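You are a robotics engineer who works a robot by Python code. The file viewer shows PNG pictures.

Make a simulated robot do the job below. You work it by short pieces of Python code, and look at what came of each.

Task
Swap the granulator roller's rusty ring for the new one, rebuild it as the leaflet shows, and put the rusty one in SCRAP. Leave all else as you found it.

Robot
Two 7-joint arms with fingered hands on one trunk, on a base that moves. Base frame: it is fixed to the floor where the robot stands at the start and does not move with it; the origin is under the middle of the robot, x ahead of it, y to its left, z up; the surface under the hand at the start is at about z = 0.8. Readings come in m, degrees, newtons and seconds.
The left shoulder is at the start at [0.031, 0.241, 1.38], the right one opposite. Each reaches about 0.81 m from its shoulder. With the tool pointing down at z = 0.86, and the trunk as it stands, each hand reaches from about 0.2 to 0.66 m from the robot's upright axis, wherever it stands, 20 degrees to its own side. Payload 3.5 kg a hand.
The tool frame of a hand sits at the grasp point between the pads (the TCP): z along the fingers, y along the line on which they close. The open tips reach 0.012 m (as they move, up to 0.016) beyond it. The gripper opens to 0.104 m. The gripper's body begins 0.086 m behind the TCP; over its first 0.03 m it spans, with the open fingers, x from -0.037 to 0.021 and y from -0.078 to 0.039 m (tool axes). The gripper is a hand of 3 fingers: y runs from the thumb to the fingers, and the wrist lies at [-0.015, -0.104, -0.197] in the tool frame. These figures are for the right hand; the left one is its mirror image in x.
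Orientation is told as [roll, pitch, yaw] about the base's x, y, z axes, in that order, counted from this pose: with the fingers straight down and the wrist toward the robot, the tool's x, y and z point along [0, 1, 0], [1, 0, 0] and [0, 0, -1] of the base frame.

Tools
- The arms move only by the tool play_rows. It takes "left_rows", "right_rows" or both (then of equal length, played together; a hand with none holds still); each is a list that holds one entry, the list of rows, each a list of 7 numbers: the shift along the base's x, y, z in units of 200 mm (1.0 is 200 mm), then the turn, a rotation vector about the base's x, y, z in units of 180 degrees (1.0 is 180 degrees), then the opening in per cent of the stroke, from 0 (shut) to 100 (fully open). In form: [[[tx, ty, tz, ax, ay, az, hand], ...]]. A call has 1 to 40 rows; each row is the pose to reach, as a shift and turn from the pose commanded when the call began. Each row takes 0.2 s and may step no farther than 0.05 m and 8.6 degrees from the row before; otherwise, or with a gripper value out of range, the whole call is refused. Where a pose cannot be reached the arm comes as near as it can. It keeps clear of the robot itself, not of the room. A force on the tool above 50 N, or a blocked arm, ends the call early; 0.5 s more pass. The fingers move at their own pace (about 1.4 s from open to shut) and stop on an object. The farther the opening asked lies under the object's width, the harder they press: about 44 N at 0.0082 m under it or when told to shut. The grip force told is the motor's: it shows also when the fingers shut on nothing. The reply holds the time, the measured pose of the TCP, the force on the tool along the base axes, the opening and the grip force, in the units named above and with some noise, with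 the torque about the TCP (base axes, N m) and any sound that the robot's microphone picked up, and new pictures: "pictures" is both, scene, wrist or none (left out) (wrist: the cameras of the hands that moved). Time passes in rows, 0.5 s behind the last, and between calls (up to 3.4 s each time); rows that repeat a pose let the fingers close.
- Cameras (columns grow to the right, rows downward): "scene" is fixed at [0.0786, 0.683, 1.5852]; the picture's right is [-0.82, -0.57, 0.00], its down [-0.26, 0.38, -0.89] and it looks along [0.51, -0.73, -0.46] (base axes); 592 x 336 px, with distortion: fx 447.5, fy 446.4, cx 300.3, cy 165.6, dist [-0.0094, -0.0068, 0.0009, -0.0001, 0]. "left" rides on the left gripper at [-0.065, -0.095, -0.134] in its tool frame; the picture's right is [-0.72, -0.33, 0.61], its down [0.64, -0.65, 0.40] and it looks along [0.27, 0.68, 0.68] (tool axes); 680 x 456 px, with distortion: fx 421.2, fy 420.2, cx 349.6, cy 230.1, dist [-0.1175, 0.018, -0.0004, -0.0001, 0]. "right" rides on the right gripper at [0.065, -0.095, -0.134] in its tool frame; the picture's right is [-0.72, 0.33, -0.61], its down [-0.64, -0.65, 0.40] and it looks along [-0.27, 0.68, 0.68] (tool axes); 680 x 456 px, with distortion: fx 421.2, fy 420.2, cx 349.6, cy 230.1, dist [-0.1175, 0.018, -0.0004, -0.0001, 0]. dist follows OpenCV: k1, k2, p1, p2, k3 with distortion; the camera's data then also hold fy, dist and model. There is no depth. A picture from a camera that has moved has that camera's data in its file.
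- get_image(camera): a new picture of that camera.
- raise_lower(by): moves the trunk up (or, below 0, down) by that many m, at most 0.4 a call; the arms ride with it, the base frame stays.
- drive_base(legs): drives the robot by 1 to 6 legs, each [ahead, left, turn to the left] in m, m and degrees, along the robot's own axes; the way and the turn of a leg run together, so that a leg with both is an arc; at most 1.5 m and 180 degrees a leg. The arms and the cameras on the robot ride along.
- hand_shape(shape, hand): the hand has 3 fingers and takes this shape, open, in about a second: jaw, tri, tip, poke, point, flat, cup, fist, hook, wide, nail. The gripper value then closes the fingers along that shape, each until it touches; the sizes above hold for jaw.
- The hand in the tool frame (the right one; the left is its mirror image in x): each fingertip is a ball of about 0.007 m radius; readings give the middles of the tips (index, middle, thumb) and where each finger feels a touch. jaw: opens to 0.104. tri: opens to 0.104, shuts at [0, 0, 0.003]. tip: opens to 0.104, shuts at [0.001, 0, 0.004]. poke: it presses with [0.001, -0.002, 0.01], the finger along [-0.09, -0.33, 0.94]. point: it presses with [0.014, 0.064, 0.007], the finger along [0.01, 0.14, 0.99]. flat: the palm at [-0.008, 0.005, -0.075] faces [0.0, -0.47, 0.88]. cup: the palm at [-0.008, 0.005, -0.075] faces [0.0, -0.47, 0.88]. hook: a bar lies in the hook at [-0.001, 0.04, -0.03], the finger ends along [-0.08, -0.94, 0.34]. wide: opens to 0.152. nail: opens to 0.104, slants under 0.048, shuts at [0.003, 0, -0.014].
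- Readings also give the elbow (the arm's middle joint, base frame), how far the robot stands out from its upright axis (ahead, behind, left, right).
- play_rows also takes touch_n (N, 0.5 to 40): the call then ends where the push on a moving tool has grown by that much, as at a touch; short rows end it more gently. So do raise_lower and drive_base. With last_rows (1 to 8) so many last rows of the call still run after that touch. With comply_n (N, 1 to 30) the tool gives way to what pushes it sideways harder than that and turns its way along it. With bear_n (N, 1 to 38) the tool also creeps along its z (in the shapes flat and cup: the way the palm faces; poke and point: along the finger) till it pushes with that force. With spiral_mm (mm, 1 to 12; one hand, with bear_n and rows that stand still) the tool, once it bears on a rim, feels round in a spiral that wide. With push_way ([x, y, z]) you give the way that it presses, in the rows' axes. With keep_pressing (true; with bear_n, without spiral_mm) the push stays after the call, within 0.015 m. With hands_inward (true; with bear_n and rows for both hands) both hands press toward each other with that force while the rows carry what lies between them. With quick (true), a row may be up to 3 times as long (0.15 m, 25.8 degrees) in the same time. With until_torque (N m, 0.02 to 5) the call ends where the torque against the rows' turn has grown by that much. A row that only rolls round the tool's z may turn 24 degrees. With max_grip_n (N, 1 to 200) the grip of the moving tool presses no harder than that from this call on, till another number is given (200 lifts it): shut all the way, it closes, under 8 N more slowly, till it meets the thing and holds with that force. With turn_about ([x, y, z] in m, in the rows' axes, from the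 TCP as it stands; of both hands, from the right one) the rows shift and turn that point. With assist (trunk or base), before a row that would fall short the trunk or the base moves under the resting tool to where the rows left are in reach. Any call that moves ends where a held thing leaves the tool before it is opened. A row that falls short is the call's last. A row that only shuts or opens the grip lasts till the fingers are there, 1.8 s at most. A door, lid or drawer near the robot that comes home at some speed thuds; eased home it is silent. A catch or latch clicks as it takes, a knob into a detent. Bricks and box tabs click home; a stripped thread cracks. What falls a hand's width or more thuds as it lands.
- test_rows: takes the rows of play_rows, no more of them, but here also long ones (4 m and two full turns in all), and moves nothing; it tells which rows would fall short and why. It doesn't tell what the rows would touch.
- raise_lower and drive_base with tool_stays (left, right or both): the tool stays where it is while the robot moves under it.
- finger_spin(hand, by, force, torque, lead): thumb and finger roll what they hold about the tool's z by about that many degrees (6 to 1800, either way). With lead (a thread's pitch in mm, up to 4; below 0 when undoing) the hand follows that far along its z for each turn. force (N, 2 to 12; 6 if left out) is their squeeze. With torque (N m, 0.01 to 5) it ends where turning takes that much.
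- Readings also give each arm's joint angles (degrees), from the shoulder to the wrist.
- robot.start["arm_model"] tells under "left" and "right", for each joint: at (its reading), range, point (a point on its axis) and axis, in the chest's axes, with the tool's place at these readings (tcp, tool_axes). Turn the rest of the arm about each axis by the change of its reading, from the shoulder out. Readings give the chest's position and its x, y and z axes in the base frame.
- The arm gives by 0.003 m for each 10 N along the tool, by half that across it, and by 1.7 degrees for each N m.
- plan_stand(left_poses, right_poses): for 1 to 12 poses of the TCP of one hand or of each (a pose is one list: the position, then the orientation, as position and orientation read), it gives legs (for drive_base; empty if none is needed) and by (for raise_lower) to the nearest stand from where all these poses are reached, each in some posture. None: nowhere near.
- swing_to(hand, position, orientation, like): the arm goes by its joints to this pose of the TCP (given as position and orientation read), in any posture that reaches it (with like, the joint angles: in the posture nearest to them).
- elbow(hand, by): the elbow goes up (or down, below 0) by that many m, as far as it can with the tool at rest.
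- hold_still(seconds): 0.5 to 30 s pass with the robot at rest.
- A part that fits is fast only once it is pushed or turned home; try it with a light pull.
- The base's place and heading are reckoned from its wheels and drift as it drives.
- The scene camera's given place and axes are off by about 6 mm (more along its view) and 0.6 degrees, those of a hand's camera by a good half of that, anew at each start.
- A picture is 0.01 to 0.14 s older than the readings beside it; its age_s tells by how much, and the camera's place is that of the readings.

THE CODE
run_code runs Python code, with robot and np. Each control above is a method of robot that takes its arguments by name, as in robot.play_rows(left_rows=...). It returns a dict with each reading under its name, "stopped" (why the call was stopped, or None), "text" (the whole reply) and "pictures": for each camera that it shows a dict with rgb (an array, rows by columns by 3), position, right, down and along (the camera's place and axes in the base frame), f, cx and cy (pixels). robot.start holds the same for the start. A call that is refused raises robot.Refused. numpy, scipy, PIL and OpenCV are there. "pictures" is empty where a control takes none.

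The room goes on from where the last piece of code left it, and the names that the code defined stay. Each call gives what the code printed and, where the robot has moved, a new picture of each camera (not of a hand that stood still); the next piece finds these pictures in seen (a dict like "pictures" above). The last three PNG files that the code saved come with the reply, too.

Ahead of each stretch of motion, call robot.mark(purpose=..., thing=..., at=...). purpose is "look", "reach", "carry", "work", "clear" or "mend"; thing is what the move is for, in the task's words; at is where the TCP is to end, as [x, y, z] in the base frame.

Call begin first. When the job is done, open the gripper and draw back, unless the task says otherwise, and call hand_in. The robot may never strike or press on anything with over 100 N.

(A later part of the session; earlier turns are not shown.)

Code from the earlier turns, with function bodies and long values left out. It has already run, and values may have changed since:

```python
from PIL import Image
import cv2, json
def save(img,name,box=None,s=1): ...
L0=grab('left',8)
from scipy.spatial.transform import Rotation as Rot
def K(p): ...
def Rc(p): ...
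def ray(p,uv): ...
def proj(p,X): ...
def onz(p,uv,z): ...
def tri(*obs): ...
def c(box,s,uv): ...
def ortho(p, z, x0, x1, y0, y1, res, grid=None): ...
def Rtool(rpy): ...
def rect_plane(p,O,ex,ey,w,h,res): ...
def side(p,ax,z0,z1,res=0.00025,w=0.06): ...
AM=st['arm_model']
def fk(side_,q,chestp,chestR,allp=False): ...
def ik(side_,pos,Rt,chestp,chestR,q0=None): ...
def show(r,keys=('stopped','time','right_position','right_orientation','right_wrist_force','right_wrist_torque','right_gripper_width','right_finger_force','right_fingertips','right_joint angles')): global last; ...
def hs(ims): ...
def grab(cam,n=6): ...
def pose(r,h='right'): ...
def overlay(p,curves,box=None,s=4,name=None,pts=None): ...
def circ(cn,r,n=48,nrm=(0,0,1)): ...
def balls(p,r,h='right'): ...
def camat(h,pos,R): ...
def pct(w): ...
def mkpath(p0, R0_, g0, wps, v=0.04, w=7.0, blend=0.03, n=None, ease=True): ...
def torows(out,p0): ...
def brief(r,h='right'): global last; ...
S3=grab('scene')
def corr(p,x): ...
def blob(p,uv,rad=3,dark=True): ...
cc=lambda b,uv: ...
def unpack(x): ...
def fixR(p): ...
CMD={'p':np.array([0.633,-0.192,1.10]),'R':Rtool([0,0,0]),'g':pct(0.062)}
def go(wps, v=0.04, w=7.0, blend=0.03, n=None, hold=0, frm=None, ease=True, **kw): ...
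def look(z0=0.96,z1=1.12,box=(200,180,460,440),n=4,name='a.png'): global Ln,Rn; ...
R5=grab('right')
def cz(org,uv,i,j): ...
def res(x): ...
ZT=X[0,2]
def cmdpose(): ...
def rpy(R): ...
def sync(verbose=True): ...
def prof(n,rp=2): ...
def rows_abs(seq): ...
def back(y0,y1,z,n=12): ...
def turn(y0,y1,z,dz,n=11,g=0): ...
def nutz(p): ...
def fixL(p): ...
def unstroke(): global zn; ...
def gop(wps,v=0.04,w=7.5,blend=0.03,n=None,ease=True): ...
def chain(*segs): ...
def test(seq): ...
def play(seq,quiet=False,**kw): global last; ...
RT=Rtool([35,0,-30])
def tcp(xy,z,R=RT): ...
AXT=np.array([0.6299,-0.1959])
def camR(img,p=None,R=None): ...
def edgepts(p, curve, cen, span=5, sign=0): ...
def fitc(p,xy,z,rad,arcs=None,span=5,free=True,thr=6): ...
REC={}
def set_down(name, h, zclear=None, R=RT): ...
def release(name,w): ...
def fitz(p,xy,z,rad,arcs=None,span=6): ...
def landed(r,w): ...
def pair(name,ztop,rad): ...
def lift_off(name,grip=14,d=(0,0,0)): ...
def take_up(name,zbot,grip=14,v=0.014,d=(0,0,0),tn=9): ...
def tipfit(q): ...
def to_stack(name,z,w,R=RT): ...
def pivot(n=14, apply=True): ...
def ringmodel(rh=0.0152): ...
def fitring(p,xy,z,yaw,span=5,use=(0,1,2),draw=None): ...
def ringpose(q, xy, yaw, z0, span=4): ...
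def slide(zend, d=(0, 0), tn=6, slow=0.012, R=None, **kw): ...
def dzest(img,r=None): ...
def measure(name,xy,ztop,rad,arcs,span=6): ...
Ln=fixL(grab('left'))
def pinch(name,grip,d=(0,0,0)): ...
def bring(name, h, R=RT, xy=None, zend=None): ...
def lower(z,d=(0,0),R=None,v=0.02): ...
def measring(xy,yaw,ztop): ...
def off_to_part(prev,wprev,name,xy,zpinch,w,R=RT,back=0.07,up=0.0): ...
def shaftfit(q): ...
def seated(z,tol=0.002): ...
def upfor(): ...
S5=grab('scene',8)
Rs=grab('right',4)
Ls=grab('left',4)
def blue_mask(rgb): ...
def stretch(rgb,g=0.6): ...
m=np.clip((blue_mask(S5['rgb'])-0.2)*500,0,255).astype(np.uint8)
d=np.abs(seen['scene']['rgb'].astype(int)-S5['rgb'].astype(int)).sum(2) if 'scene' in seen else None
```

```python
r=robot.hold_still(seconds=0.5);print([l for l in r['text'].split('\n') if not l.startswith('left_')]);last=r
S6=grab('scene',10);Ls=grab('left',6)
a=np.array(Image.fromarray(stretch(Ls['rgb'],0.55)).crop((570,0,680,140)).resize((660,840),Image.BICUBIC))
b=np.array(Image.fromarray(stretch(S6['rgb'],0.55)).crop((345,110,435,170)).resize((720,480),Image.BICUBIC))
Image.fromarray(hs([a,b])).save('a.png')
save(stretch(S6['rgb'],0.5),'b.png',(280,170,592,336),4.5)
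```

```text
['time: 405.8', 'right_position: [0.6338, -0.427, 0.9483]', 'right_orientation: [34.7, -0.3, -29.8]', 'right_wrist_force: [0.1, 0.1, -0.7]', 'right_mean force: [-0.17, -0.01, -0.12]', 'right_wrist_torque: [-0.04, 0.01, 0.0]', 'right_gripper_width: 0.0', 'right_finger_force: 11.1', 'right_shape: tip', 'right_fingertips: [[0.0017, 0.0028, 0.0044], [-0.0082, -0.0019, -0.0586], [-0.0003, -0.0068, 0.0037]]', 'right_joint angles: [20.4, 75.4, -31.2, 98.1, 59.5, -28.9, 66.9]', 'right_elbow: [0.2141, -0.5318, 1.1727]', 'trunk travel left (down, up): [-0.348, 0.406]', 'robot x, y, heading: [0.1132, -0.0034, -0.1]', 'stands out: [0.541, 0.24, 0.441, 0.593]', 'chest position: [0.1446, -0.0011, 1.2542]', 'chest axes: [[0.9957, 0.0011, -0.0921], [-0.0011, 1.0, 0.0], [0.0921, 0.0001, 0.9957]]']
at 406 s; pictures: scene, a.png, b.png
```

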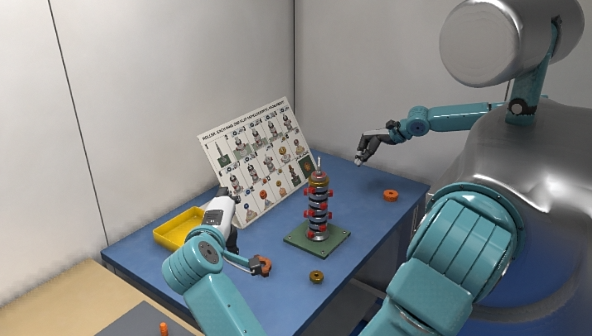

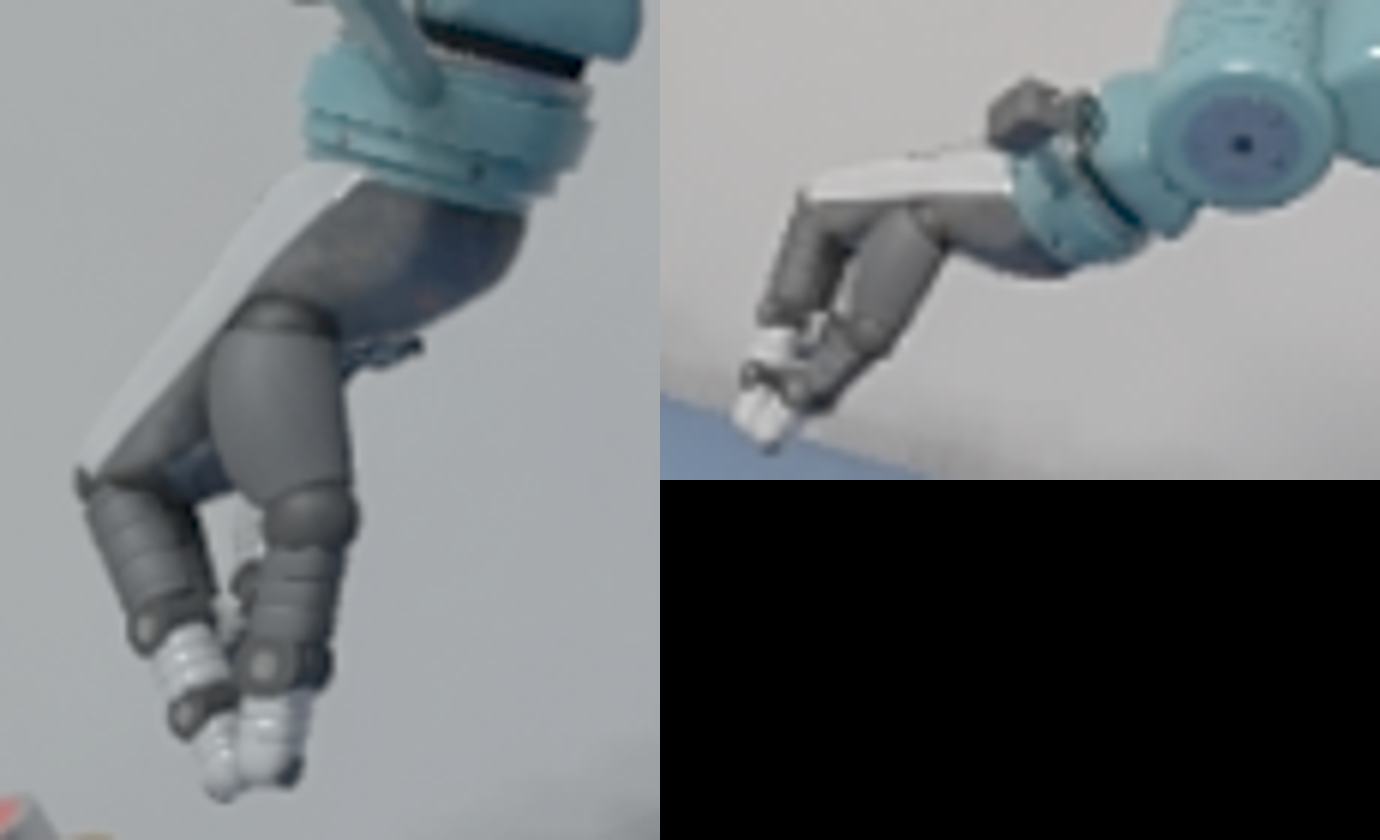

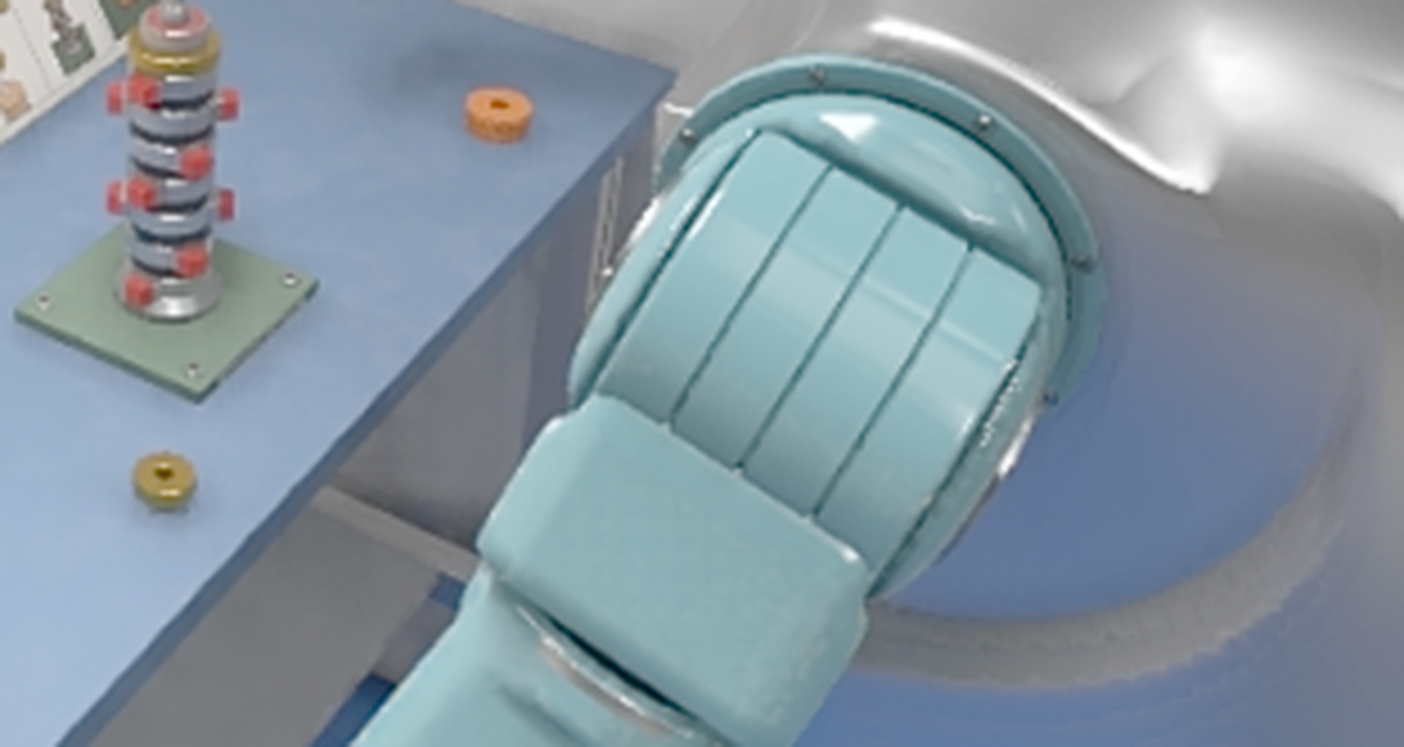

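```python
pos,R=pose(last);Lq=fixL(Ls)
o,d=ray(Lq,c((570,0),6,(385,355)))
for t in (0.58,0.6,0.62,0.64,0.66,0.68): print(t,R.T@(o+d*t-pos))
ims=[]
for nm in ('new','spB','ring6'):
    im=REC[nm]['seated'][1]['rgb'];ims.append(np.array(Image.fromarray(stretch(im,0.55)).crop((520,0,680,240)).resize((480,720),Image.BICUBIC)))
Image.fromarray(hs(ims)).save('a.png')
save(stretch(Ls['rgb'],0.6),'b.png',(610,35,660,80),18)
```

```text
0.58 [ 0.0997 -0.1362 -0.0371]
0.6 [ 0.0854 -0.124  -0.0439]
0.62 [ 0.0711 -0.1118 -0.0506]
0.64 [ 0.0568 -0.0996 -0.0574]
0.66 [ 0.0424 -0.0874 -0.0641]
0.68 [ 0.0281 -0.0751 -0.0709]
at 406 s; pictures: a.png, b.png
```

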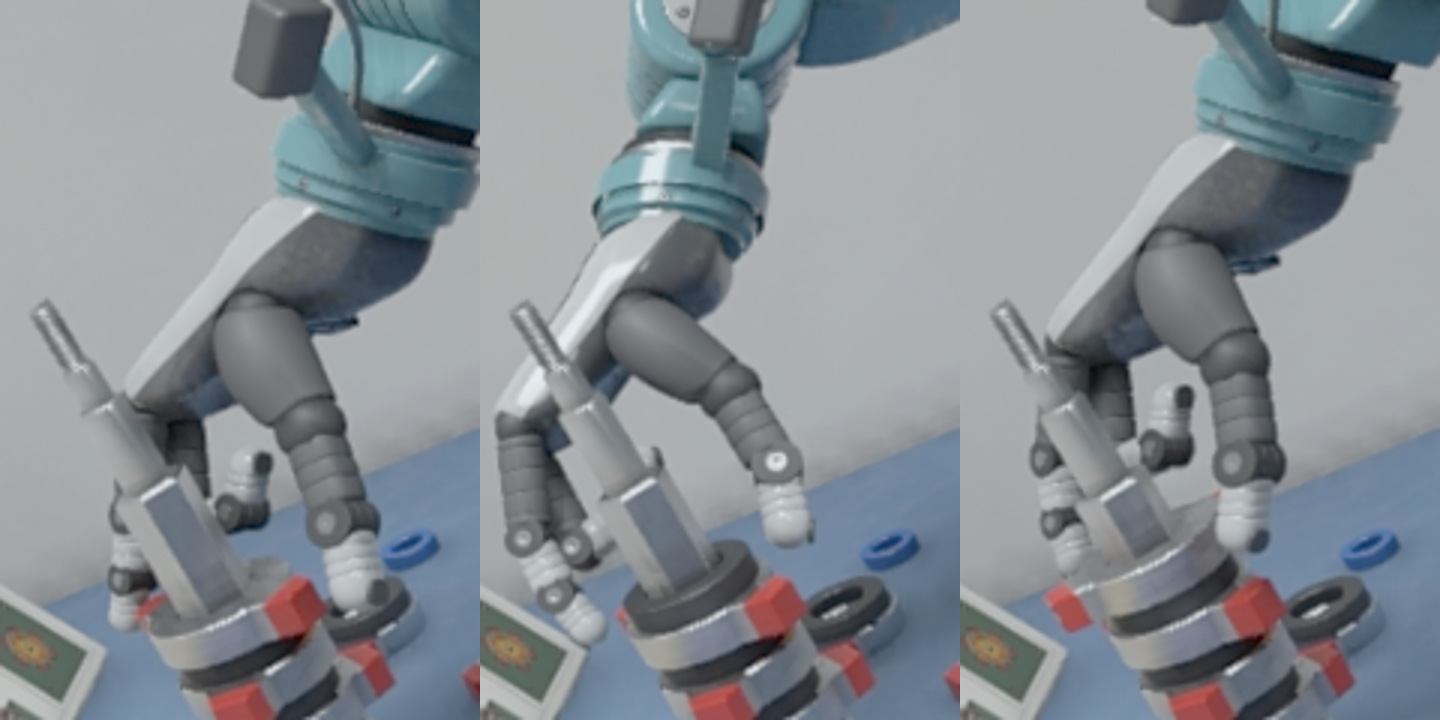

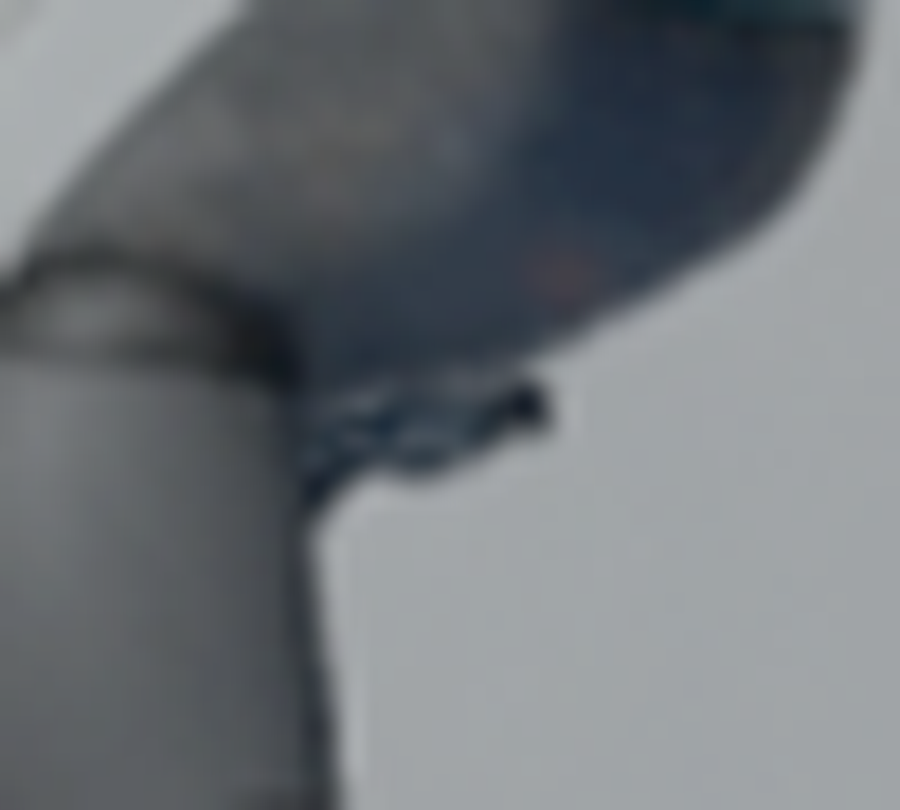

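```python
CMD['p'],CMD['R']=pose(last);CMD['g']=0;pv=pivot(apply=True);CMD['p']=pv.copy()
chp=np.array(last['chest position']);chR=np.array(last['chest axes']).T
handmask=np.zeros((456,680),np.uint8);cv2.fillPoly(handmask,[np.array([(680,170),(490,120),(460,135),(335,250),(280,380),(340,445),(440,410),(545,350),(600,456),(680,456)])],1)
def visible(q,Pts):
    Xc=(Pts-q['position'])@Rc(q).T;ok=Xc[:,2]>0.05;a=Xc[:,:2]/np.maximum(Xc[:,2:],0.05);r2=(a**2).sum(1)
    uv=a*(1-0.1175*r2+0.018*r2*r2)[:,None]*421+[349.6,230.1];ok&=(r2<1.5)&(uv[:,0]>3)&(uv[:,0]<677)&(uv[:,1]>3)&(uv[:,1]<453)
    ok[ok]&=handmask[uv[ok,1].astype(int),uv[ok,0].astype(int)]==0;return ok
FX,FY=np.meshgrid(np.arange(-0.3,0.6,0.05),np.arange(-0.72,-0.1,0.05));FP=np.c_[FX.ravel(),FY.ravel(),np.zeros(FX.size)]
wts=np.exp(-((FP[:,0]-0.25)**2/0.3+(FP[:,1]+0.5)**2/0.2))
rng=np.random.default_rng(0);cands=[]
for i in range(20000):
    pos=np.array([rng.uniform(0.38,0.5),rng.uniform(-0.55,-0.35),rng.uniform(0.9,1.05)]);ang=np.array([rng.uniform(-30,50),rng.uniform(0,60),rng.uniform(-60,90)])
    R=Rtool(ang);q=camat('right',pos,R)
    if q['position'][0]>0.45: continue
    cov=wts[visible(q,FP)].sum()/wts.sum();rot=np.degrees(Rot.from_matrix(R@CMD['R'].T).magnitude())
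    cands.append((cov-rot/600,cov,rot,pos,ang))
cands.sort(key=lambda a:-a[0])
for sc,cov,rot,pos,ang in cands[:10]:
    q,e,el=ik('right',pos,Rtool(ang),chp,chR,last['right_joint angles']);print(round(cov,2),round(rot),pos.round(2),ang.round(),q.round(),round(e,1),el.round(2))
```

```text
pivot - tracked (mm) [-0.79  1.06 -0.2 ] n 14 rms 0.26
1.0 56 [ 0.39 -0.48  1.01] [  1.  41. -19.] [ 22. 107. -35. 111. 103. -71.  30.] 0.0 [ 0.17 -0.53  1.33]
0.99 53 [ 0.39 -0.48  1.05] [ -7.  37. -42.] [ 26. 113. -34. 116. 101. -75.  52.] 0.0 [ 0.15 -0.53  1.35]
1.0 56 [ 0.38 -0.43  0.94] [-11.  37. -42.] [ -4. 102. -19. 121.  82. -68.  68.] 0.0 [ 0.2  -0.54  1.3 ]
0.99 53 [ 0.38 -0.42  1.  ] [ -4.  37. -29.] [ 18. 108. -31. 125.  93. -68.  55.] 0.0 [ 0.17 -0.53  1.34]
1.0 60 [ 0.39 -0.5   0.95] [ -4.  45. -25.] [ -3.  99. -17. 101.  97. -72.  31.] 0.0 [ 0.2  -0.54  1.29]
0.99 55 [ 0.4  -0.54  0.96] [  0.  38. -17.] [ 20. 101. -40.  97.  99. -66.  17.] 0.0 [ 0.18 -0.54  1.29]
1.0 62 [ 0.4  -0.41  1.01] [ -5.  39. -12.] [ -4. 108.  -7. 123.  95. -71.  41.] 0.0 [ 0.21 -0.53  1.34]
0.99 59 [ 0.4  -0.41  1.01] [ -3.  37. -11.] [  3. 107. -13. 124.  95. -70.  41.] 0.0 [ 0.2  -0.53  1.33]
0.99 58 [ 0.41 -0.5   0.96] [ -1.  39. -15.] [  3.  98. -21. 103.  94. -69.  25.] 0.0 [ 0.19 -0.54  1.29]
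1.0 65 [ 0.38 -0.39  0.93] [-16.  44. -35.] [ 29.  79. -40. 119.  75. -95.  61.] 0.0 [ 0.22 -0.53  1.19]
at 406 s; pictures: scene
```

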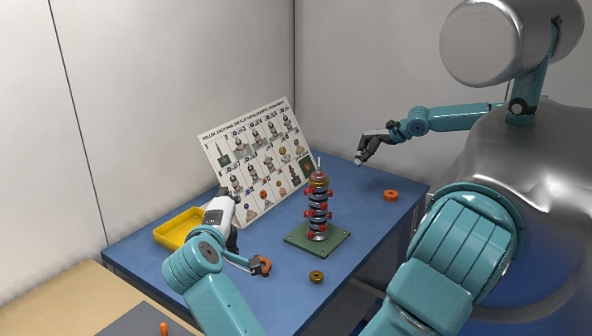

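```python
g=np.array([0.39,-0.47,0.96]);Rg_=Rtool([0,39,-20])
seq=gop([(g,Rg_,pct(0.03))],v=0.035);test(seq)
robot.mark(purpose='mend',thing='blue ring (looking for it)',at=g.tolist())
r=play(seq)
F1=fixR(grab('right',10));save(stretch(F1['rgb'],0.7),'a.png',None,2)
```

```text
10 every row is in reach
time: 408.3 | right_position: [0.3882, -0.4691, 0.9605] | right_orientation: [0.0, 39.0, -20.0] | right_wrist_force: [0.3, 0.3, -0.4] | right_wrist_torque: [0.03, 0.01, 0.01] | right_gripper_width: 0.0274 | right_finger_force: 0.1 | right_fingertips: [[0.0001, 0.0201, 0.0034], [-0.009, -0.0027, -0.047], [0.0003, -0.0223, 0.0033]] | right_joint angles: [15.8, 103.1, -35.8, 112.0, 94.6, -63.9, 35.4] | right_elbow: [0.1785, -0.5386, 1.3079] | right joints allow a turn about the tool's z of: [50.0, -110.0]
   err [-1.8  0.9  0.5]
at 408 s; pictures: scene, right, a.png
```

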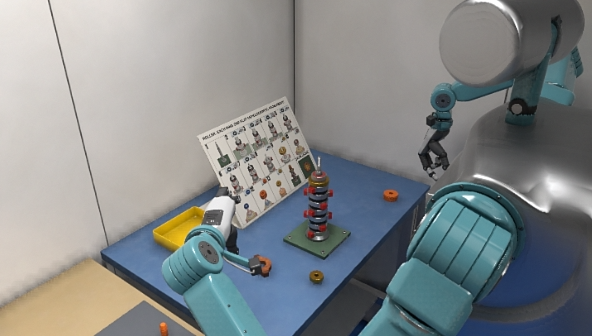

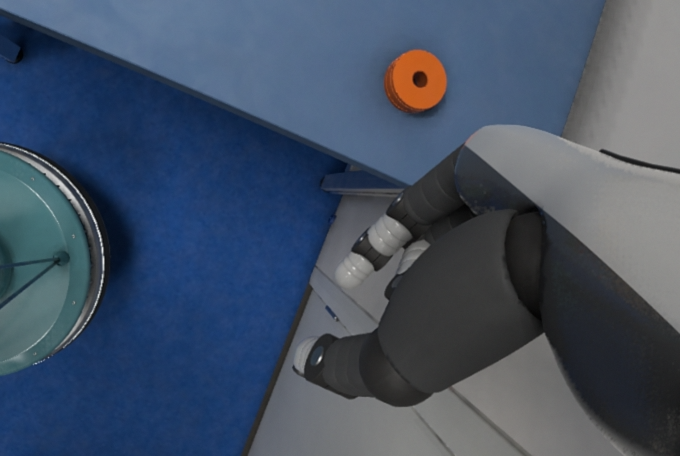

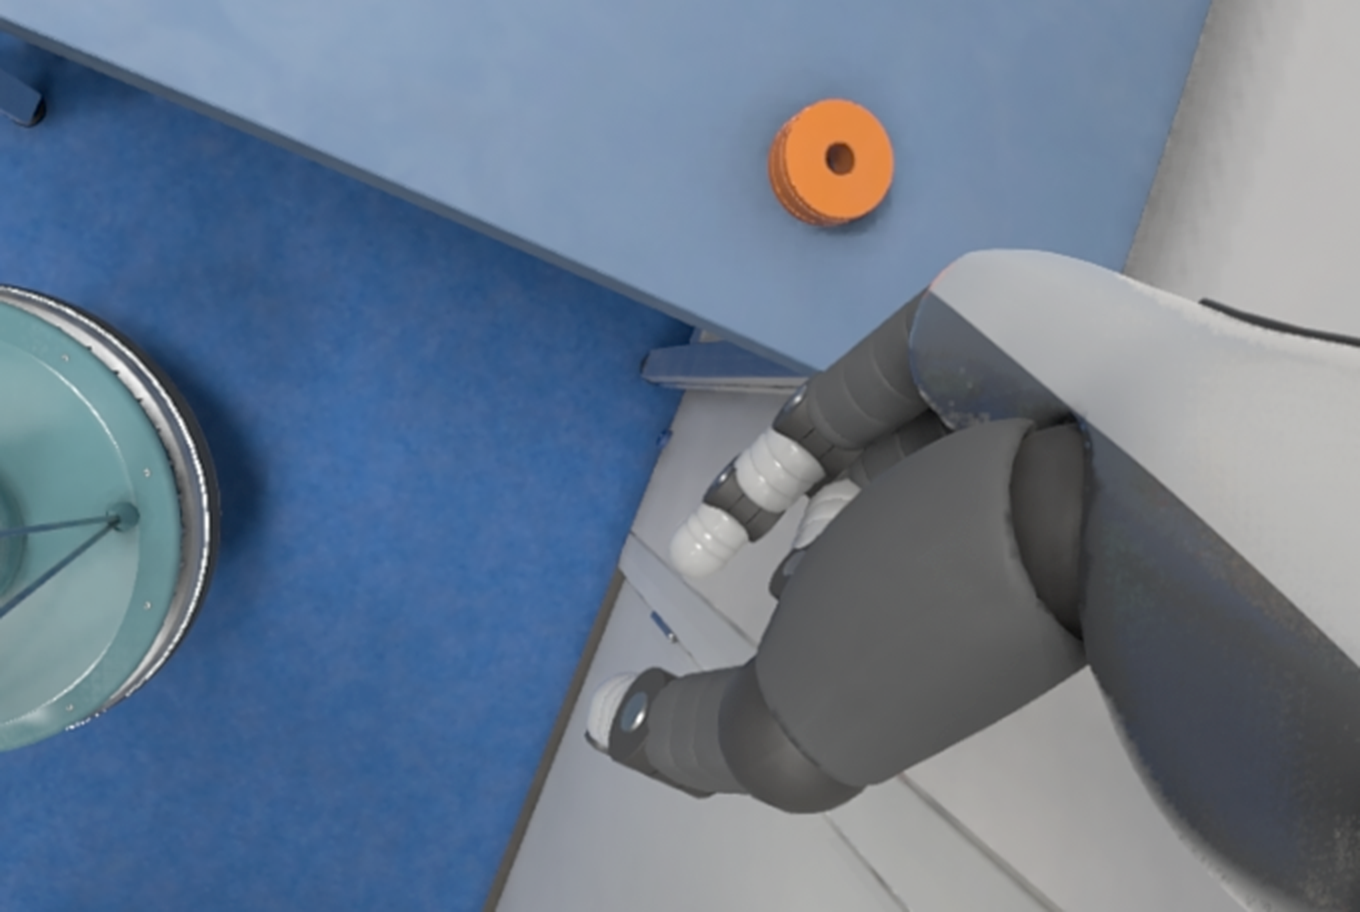

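```python
save(stretch(F1['rgb'],0.6),'a.png',(295,165,375,285),9)
print('thing',onz(F1,(332,218),0.015))
for uv in ((342,196),(316,265),(309,284),(246,450),(322,183)): print(uv,onz(F1,uv,0.0))
print('base rim',[onz(F1,uv,0.2).round(3) for uv in ((108,255),(60,160),(70,345))])
Image.fromarray(stretch(ortho(F1,0.0,-0.3,0.8,-1.0,0.1,0.001,0.1),0.7)).save('b.png')
```

```text
thing [ 0.4351 -0.688   0.015 ]
(342, 196) [ 0.5018 -0.6962  0.    ]
(316, 265) [ 0.2984 -0.6962  0.    ]
(309, 284) [ 0.2422 -0.6965  0.    ]
(246, 450) [-0.2742 -0.6934  0.    ]
(322, 183) [ 0.5145 -0.6311  0.    ]
base rim [array([ 0.198, -0.225,  0.2  ]), array([ 0.349, -0.076,  0.2  ]), array([-0.01 , -0.208,  0.2  ])]
at 408 s; pictures: a.png, b.png
```

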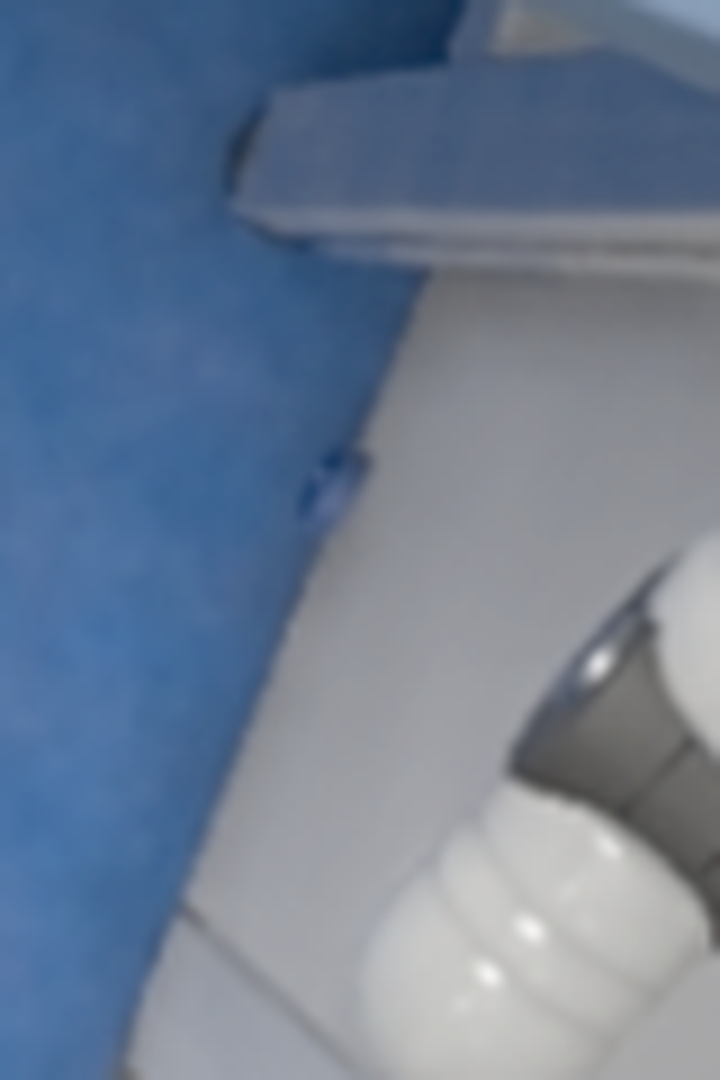

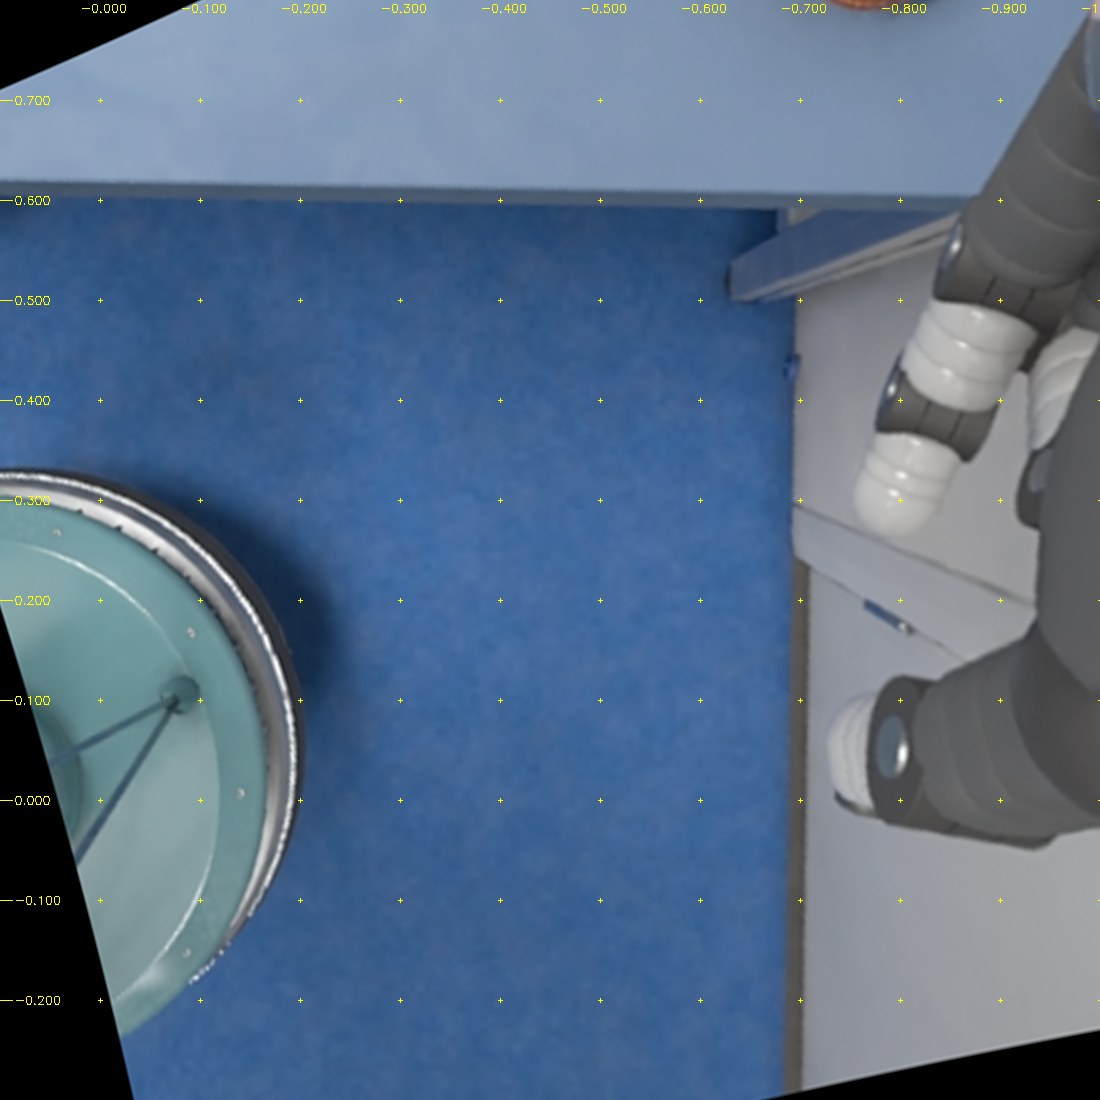

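```python
for z in (0.015,0.04,0.06,0.08,0.10,0.12,0.15,0.2):
    out=[]
    for ang in ([0,28,0],[0,28,-90],[0,39,-45],[0,15,0]):
        t=robot.plan_stand(right_poses=[[0.3,-0.45,z,*ang]]);out.append(t['text'].replace('\n',' '))
    print(z,out)
m=AM['right']
def wd(q4): 
    q=np.array(m['at'],float);q[3]=q4;p,R,pts=fk('right',q,np.zeros(3),np.eye(3),True);return np.linalg.norm(pts[5]-pts[1])
print([(q4,round(wd(q4),4)) for q4 in (2,5,10,15,20,30)])
p,R,pts=fk('right',m['at'],np.zeros(3),np.eye(3),True);print(R.T@(pts[5]-p),np.linalg.norm(pts[5]-p),R.T@np.array(m['axis'][6]))
g=np.array([0.2,-0.35,0.02]);seq=[(g,Rtool([0,28,0]),30)]
print(robot.test_rows(right_rows=[rows_abs(seq)])['text'])
```

```text
0.015 ['legs: None by: None', 'legs: None by: None', 'legs: None by: None', 'legs: None by: None']
0.04 ['legs: None by: None', 'legs: None by: None', 'legs: None by: None', 'legs: None by: None']
0.06 ['legs: None by: None', 'legs: None by: None', 'legs: None by: None', 'legs: None by: None']
0.08 ['legs: None by: None', 'legs: None by: None', 'legs: None by: None', 'legs: None by: None']
0.1 ['legs: None by: None', 'legs: None by: None', 'legs: None by: None', 'legs: None by: None']
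0.12 ['legs: None by: None', 'legs: None by: None', 'legs: None by: None', 'legs: None by: None']
0.15 ['legs: None by: None', 'legs: None by: None', 'legs: None by: None', 'legs: None by: None']
0.2 ['legs: [[0.0, -0.15, 0.0]] by: -0.3', 'legs: [[0.0, -0.15, 0.0]] by: -0.3', 'legs: [[0.0, -0.225, 0.0]] by: -0.3', 'legs: [[0.0, -0.15, 0.0]] by: -0.3']
[(2, np.float64(0.5809)), (5, np.float64(0.5819)), (10, np.float64(0.5828)), (15, np.float64(0.5825)), (20, np.float64(0.5811)), (30, np.float64(0.5751))]
[-0.0152 -0.1045 -0.1972] 0.22372342300259934 [-0.      0.6018  0.7986]
right hand would fall short: row 1 (row 1: the arm is stretched; short by 0.494 m and 11.0 degrees; no clear posture reaches the last pose from here; with assist the robot looks for a place from which the rows are in reach)
right fingertips at the last pose, as now bent (base frame): [[0.217, -0.35, 0.007], [0.219, -0.359, 0.063], [0.179, -0.35, 0.028]]
at 408 s; pictures: scene
```

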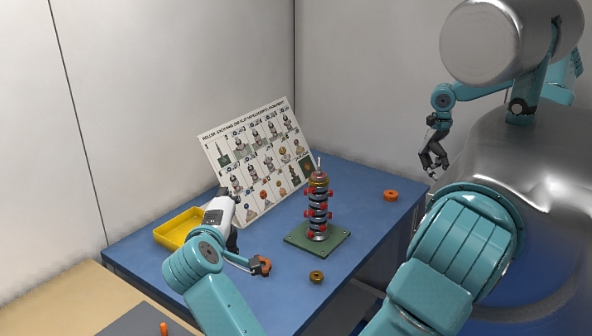

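```python
save(REC['spB']['air']['rgb'],'a.png',(0,0,300,330),3.5)
Image.fromarray(hs([np.array(Image.fromarray(stretch(L0['rgb'],0.8)).crop((80,300,380,456)).resize((900,468),Image.BICUBIC)),np.array(Image.fromarray(stretch(R5['rgb'],0.8)).crop((150,0,500,200)).resize((819,468),Image.BICUBIC))])).save('b.png')
save(REC['rusty']['downimg']['rgb'],'c.png',(120,0,520,140),3.5)
```

```text
at 408 s; pictures: a.png, b.png, c.png
```

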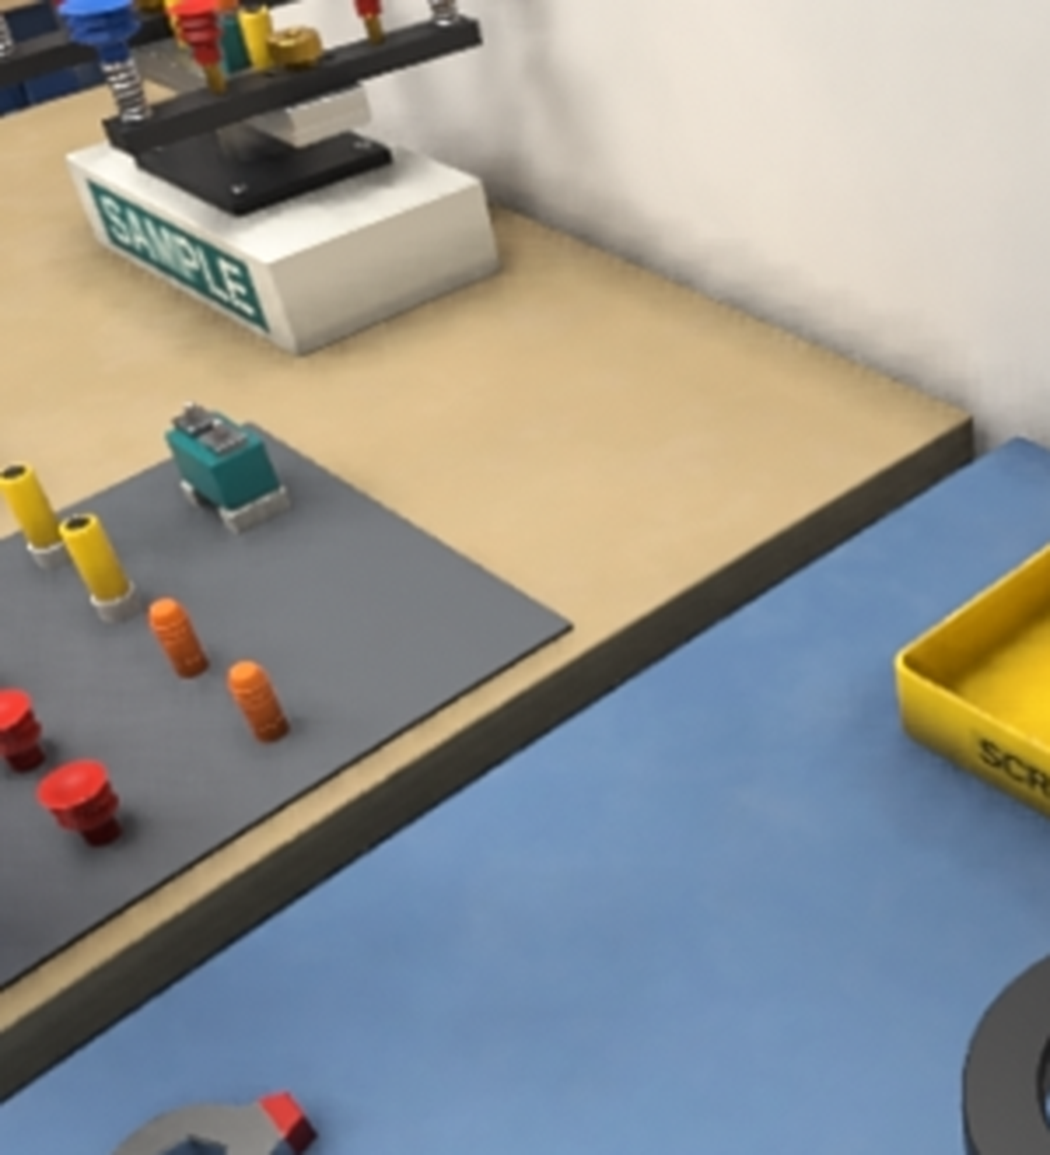

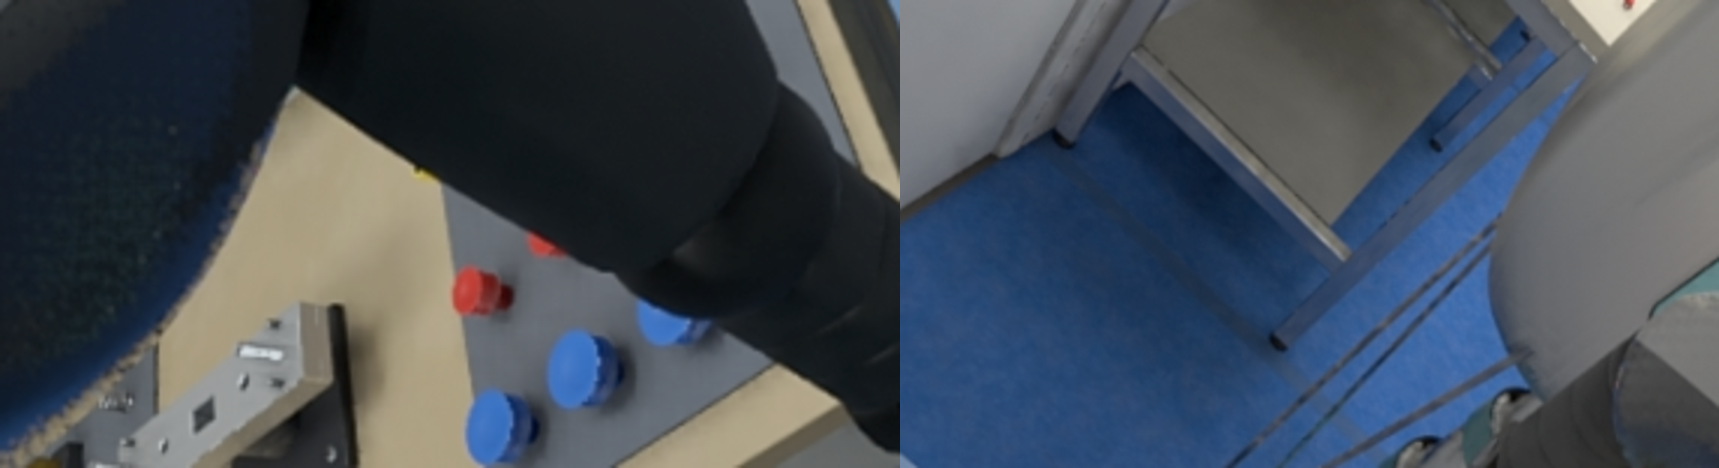

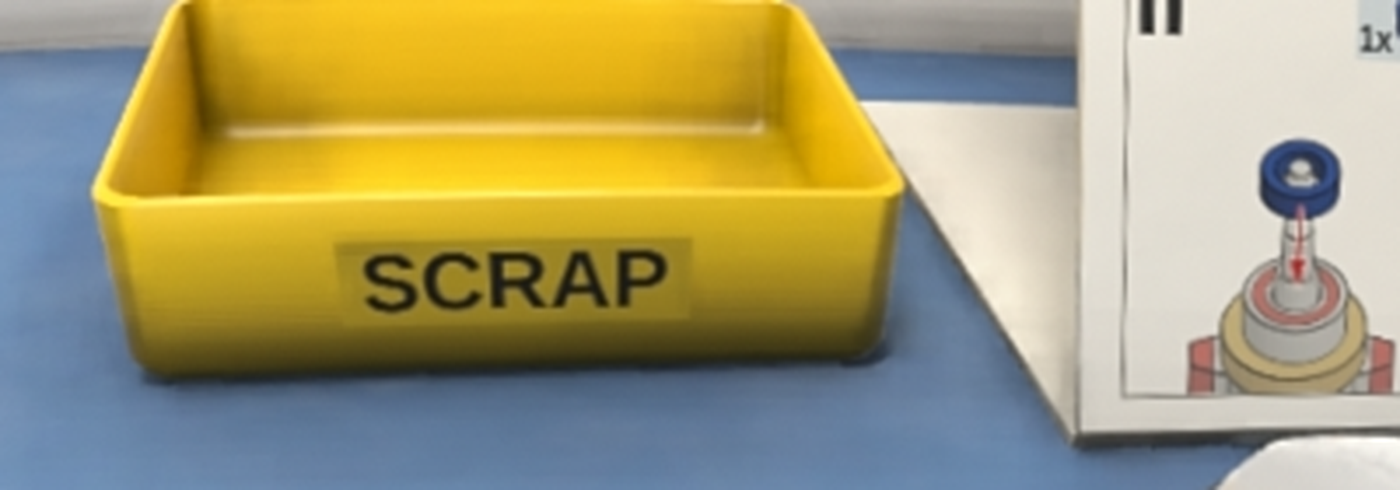

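```python
import inspect
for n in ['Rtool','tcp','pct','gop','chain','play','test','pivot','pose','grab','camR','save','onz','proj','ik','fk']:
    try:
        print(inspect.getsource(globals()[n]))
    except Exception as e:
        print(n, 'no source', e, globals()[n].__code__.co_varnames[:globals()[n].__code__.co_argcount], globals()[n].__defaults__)
print(CMD)
from PIL import Image
for c in ['scene','right','left']:
    im=robot.get_image(c)
    print(c, im.keys())
    p=im['pictures'][c] if 'pictures' in im else im
    Image.fromarray(p['rgb']).save(f'/tmp/cur_{c}.png')
```

```text
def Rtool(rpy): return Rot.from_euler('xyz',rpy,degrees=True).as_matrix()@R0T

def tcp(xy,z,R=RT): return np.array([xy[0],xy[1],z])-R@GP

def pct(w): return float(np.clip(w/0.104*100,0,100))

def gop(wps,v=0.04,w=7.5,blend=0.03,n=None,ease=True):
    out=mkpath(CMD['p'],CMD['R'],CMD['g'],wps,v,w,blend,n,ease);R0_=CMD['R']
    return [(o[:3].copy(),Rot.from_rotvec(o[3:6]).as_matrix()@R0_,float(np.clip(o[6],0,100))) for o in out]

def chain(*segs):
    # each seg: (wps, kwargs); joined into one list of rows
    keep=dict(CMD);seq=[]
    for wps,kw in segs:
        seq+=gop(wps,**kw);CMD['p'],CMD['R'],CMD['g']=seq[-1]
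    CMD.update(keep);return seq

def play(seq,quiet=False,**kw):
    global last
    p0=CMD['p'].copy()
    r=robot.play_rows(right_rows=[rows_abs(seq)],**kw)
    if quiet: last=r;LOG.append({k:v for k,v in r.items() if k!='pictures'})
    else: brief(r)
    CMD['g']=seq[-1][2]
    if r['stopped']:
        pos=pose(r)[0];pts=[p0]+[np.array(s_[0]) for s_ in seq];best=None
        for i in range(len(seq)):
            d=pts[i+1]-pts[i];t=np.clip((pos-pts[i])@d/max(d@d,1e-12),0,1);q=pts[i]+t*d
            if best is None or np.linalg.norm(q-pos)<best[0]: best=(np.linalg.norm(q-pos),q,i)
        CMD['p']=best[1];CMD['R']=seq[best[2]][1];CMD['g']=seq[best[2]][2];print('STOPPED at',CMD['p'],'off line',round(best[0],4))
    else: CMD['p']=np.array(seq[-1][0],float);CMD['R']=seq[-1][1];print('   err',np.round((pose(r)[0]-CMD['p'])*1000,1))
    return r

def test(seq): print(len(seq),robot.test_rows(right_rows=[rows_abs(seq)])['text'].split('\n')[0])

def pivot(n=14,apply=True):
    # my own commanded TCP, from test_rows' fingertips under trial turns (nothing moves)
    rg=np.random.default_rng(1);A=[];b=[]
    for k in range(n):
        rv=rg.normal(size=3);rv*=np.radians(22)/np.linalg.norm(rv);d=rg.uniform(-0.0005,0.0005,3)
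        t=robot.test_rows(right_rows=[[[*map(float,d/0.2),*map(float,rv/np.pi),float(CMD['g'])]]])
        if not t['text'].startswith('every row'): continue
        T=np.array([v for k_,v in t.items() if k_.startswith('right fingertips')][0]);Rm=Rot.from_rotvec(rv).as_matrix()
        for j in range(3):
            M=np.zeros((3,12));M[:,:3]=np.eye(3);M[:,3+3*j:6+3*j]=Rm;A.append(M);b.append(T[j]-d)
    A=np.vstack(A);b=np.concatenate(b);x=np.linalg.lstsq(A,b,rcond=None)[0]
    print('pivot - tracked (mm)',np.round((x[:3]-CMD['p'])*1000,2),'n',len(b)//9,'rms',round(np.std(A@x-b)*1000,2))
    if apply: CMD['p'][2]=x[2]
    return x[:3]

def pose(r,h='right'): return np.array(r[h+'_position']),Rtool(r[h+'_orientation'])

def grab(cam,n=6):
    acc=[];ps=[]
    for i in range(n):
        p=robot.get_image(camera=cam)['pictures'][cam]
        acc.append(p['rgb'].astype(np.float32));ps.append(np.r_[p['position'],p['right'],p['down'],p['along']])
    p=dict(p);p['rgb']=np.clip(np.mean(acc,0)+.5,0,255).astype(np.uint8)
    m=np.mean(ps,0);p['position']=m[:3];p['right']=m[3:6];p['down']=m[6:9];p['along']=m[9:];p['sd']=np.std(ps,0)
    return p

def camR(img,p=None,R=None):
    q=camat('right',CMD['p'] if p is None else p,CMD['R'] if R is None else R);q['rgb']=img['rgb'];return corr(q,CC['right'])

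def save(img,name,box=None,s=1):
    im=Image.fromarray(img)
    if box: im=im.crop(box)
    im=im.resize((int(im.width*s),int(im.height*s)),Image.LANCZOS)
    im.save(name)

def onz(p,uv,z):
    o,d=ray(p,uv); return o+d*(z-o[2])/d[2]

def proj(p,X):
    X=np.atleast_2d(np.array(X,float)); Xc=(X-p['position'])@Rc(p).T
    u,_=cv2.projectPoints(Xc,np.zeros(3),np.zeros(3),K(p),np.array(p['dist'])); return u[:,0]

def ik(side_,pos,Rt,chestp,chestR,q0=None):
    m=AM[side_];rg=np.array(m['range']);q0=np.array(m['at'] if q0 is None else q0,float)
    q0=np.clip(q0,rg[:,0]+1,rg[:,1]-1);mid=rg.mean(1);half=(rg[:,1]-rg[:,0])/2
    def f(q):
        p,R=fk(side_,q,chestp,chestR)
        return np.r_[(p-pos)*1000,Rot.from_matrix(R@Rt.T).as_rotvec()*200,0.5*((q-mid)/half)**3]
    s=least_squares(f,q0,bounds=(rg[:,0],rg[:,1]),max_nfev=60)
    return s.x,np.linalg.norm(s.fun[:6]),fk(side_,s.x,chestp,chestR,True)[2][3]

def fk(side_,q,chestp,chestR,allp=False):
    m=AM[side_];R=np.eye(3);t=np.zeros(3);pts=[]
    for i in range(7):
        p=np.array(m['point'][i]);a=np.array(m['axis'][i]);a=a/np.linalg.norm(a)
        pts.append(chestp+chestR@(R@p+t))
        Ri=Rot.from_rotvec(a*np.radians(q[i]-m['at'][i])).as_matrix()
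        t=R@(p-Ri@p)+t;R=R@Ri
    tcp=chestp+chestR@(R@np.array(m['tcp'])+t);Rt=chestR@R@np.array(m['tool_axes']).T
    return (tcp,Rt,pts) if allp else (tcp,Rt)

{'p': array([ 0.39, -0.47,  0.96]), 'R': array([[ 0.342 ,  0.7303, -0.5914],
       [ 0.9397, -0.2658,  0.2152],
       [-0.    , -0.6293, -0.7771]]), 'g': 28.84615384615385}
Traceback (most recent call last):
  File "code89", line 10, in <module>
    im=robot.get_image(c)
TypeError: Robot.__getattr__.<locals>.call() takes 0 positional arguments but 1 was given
at 408 s; pictures: none, as the robot has not moved
```

```python
for c in ['scene','right','left']:
    p=grab(c,4)
    save(p['rgb'],f'/tmp/cur_{c}.png',s=1.6)
    globals()['cur_'+c]=p
print(robot.start['text'][:3000])
AMr=robot.start['arm_model']['right']
print(AMr)
```

```text
time: 0.0
left_position: [0.4033, 0.0649, 1.134]
left_orientation: [0.0, -0.1, 0.1]
left_wrist_force: [0.3, 0.0, -0.3]
left_wrist_torque: [0.03, 0.04, -0.01]
left_gripper_width: 0.1038
left_finger_force: 0.0
left_shape: jaw
left_fingertips: [[-0.0061, 0.058, 0.0037], [0.0119, 0.0598, 0.0038], [0.0004, -0.0593, 0.0014]]
left_joint angles: [23.1, -7.6, -31.2, 125.4, -15.9, -114.8, 22.1]
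left_elbow: [0.161, 0.1867, 1.1125]
right_position: [0.4574, -0.3354, 1.1471]
right_orientation: [0.0, 0.0, 0.1]
right_wrist_force: [0.8, -0.8, -1.2]
right_wrist_torque: [-0.01, 0.0, 0.01]
right_gripper_width: 0.1038
right_finger_force: 0.1
right_shape: jaw
right_fingertips: [[0.0063, 0.0582, 0.0026], [-0.0106, 0.0585, 0.0044], [-0.0004, -0.0587, 0.0021]]
right_joint angles: [26.5, 52.9, -13.4, 119.6, 45.1, -87.4, 31.1]
right_elbow: [0.1374, -0.4766, 1.2215]
trunk travel left (down, up): [-0.475, 0.279]
robot x, y, heading: [0.0034, -0.0029, -0.3]
stands out: [0.533, 0.24, 0.3, 0.555]
chest position: [0.0101, -0.001, 1.3807]
chest axes: [[0.9995, 0.0, -0.0302], [0.0, 1.0, 0.0], [0.0302, 0.0, 0.9995]]
{'at': [26.46, 52.86, -13.42, 119.64, 45.15, -87.42, 31.05], 'range': [[-66.0, 170.0], [-23.0, 147.0], [-147.0, 147.0], [2.0, 144.0], [-164.0, 164.0], [-115.0, 115.0], [-172.0, 172.0]], 'point': [[0.02, -0.1735, 0.0], [0.02, -0.2405, 0.0], [0.0443, -0.3126, -0.0489], [0.1285, -0.4769, -0.1553], [0.2107, -0.4488, -0.1205], [0.3424, -0.3512, -0.0258], [0.3768, -0.3512, -0.0687]], 'axis': [[0.0, -1.0, 0.0], [-0.8953, 0.0, -0.4455], [0.269, -0.7971, -0.5406], [-0.1377, -0.5874, 0.7975], [0.6955, 0.516, 0.5001], [0.4029, -0.8563, 0.3233], [0.6257, -0.0001, -0.78]], 'slides': [False, False, False, False, False, False, False], 'tcp': [0.4528, -0.3361, -0.2198], 'tool_axes': [[-0.0006, 1.0, -0.0006], [0.9995, 0.0006, 0.0303], [0.0303, -0.0006, -0.9995]]}
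at 408 s; pictures: cur_scene.png, cur_right.png, cur_left.png
```

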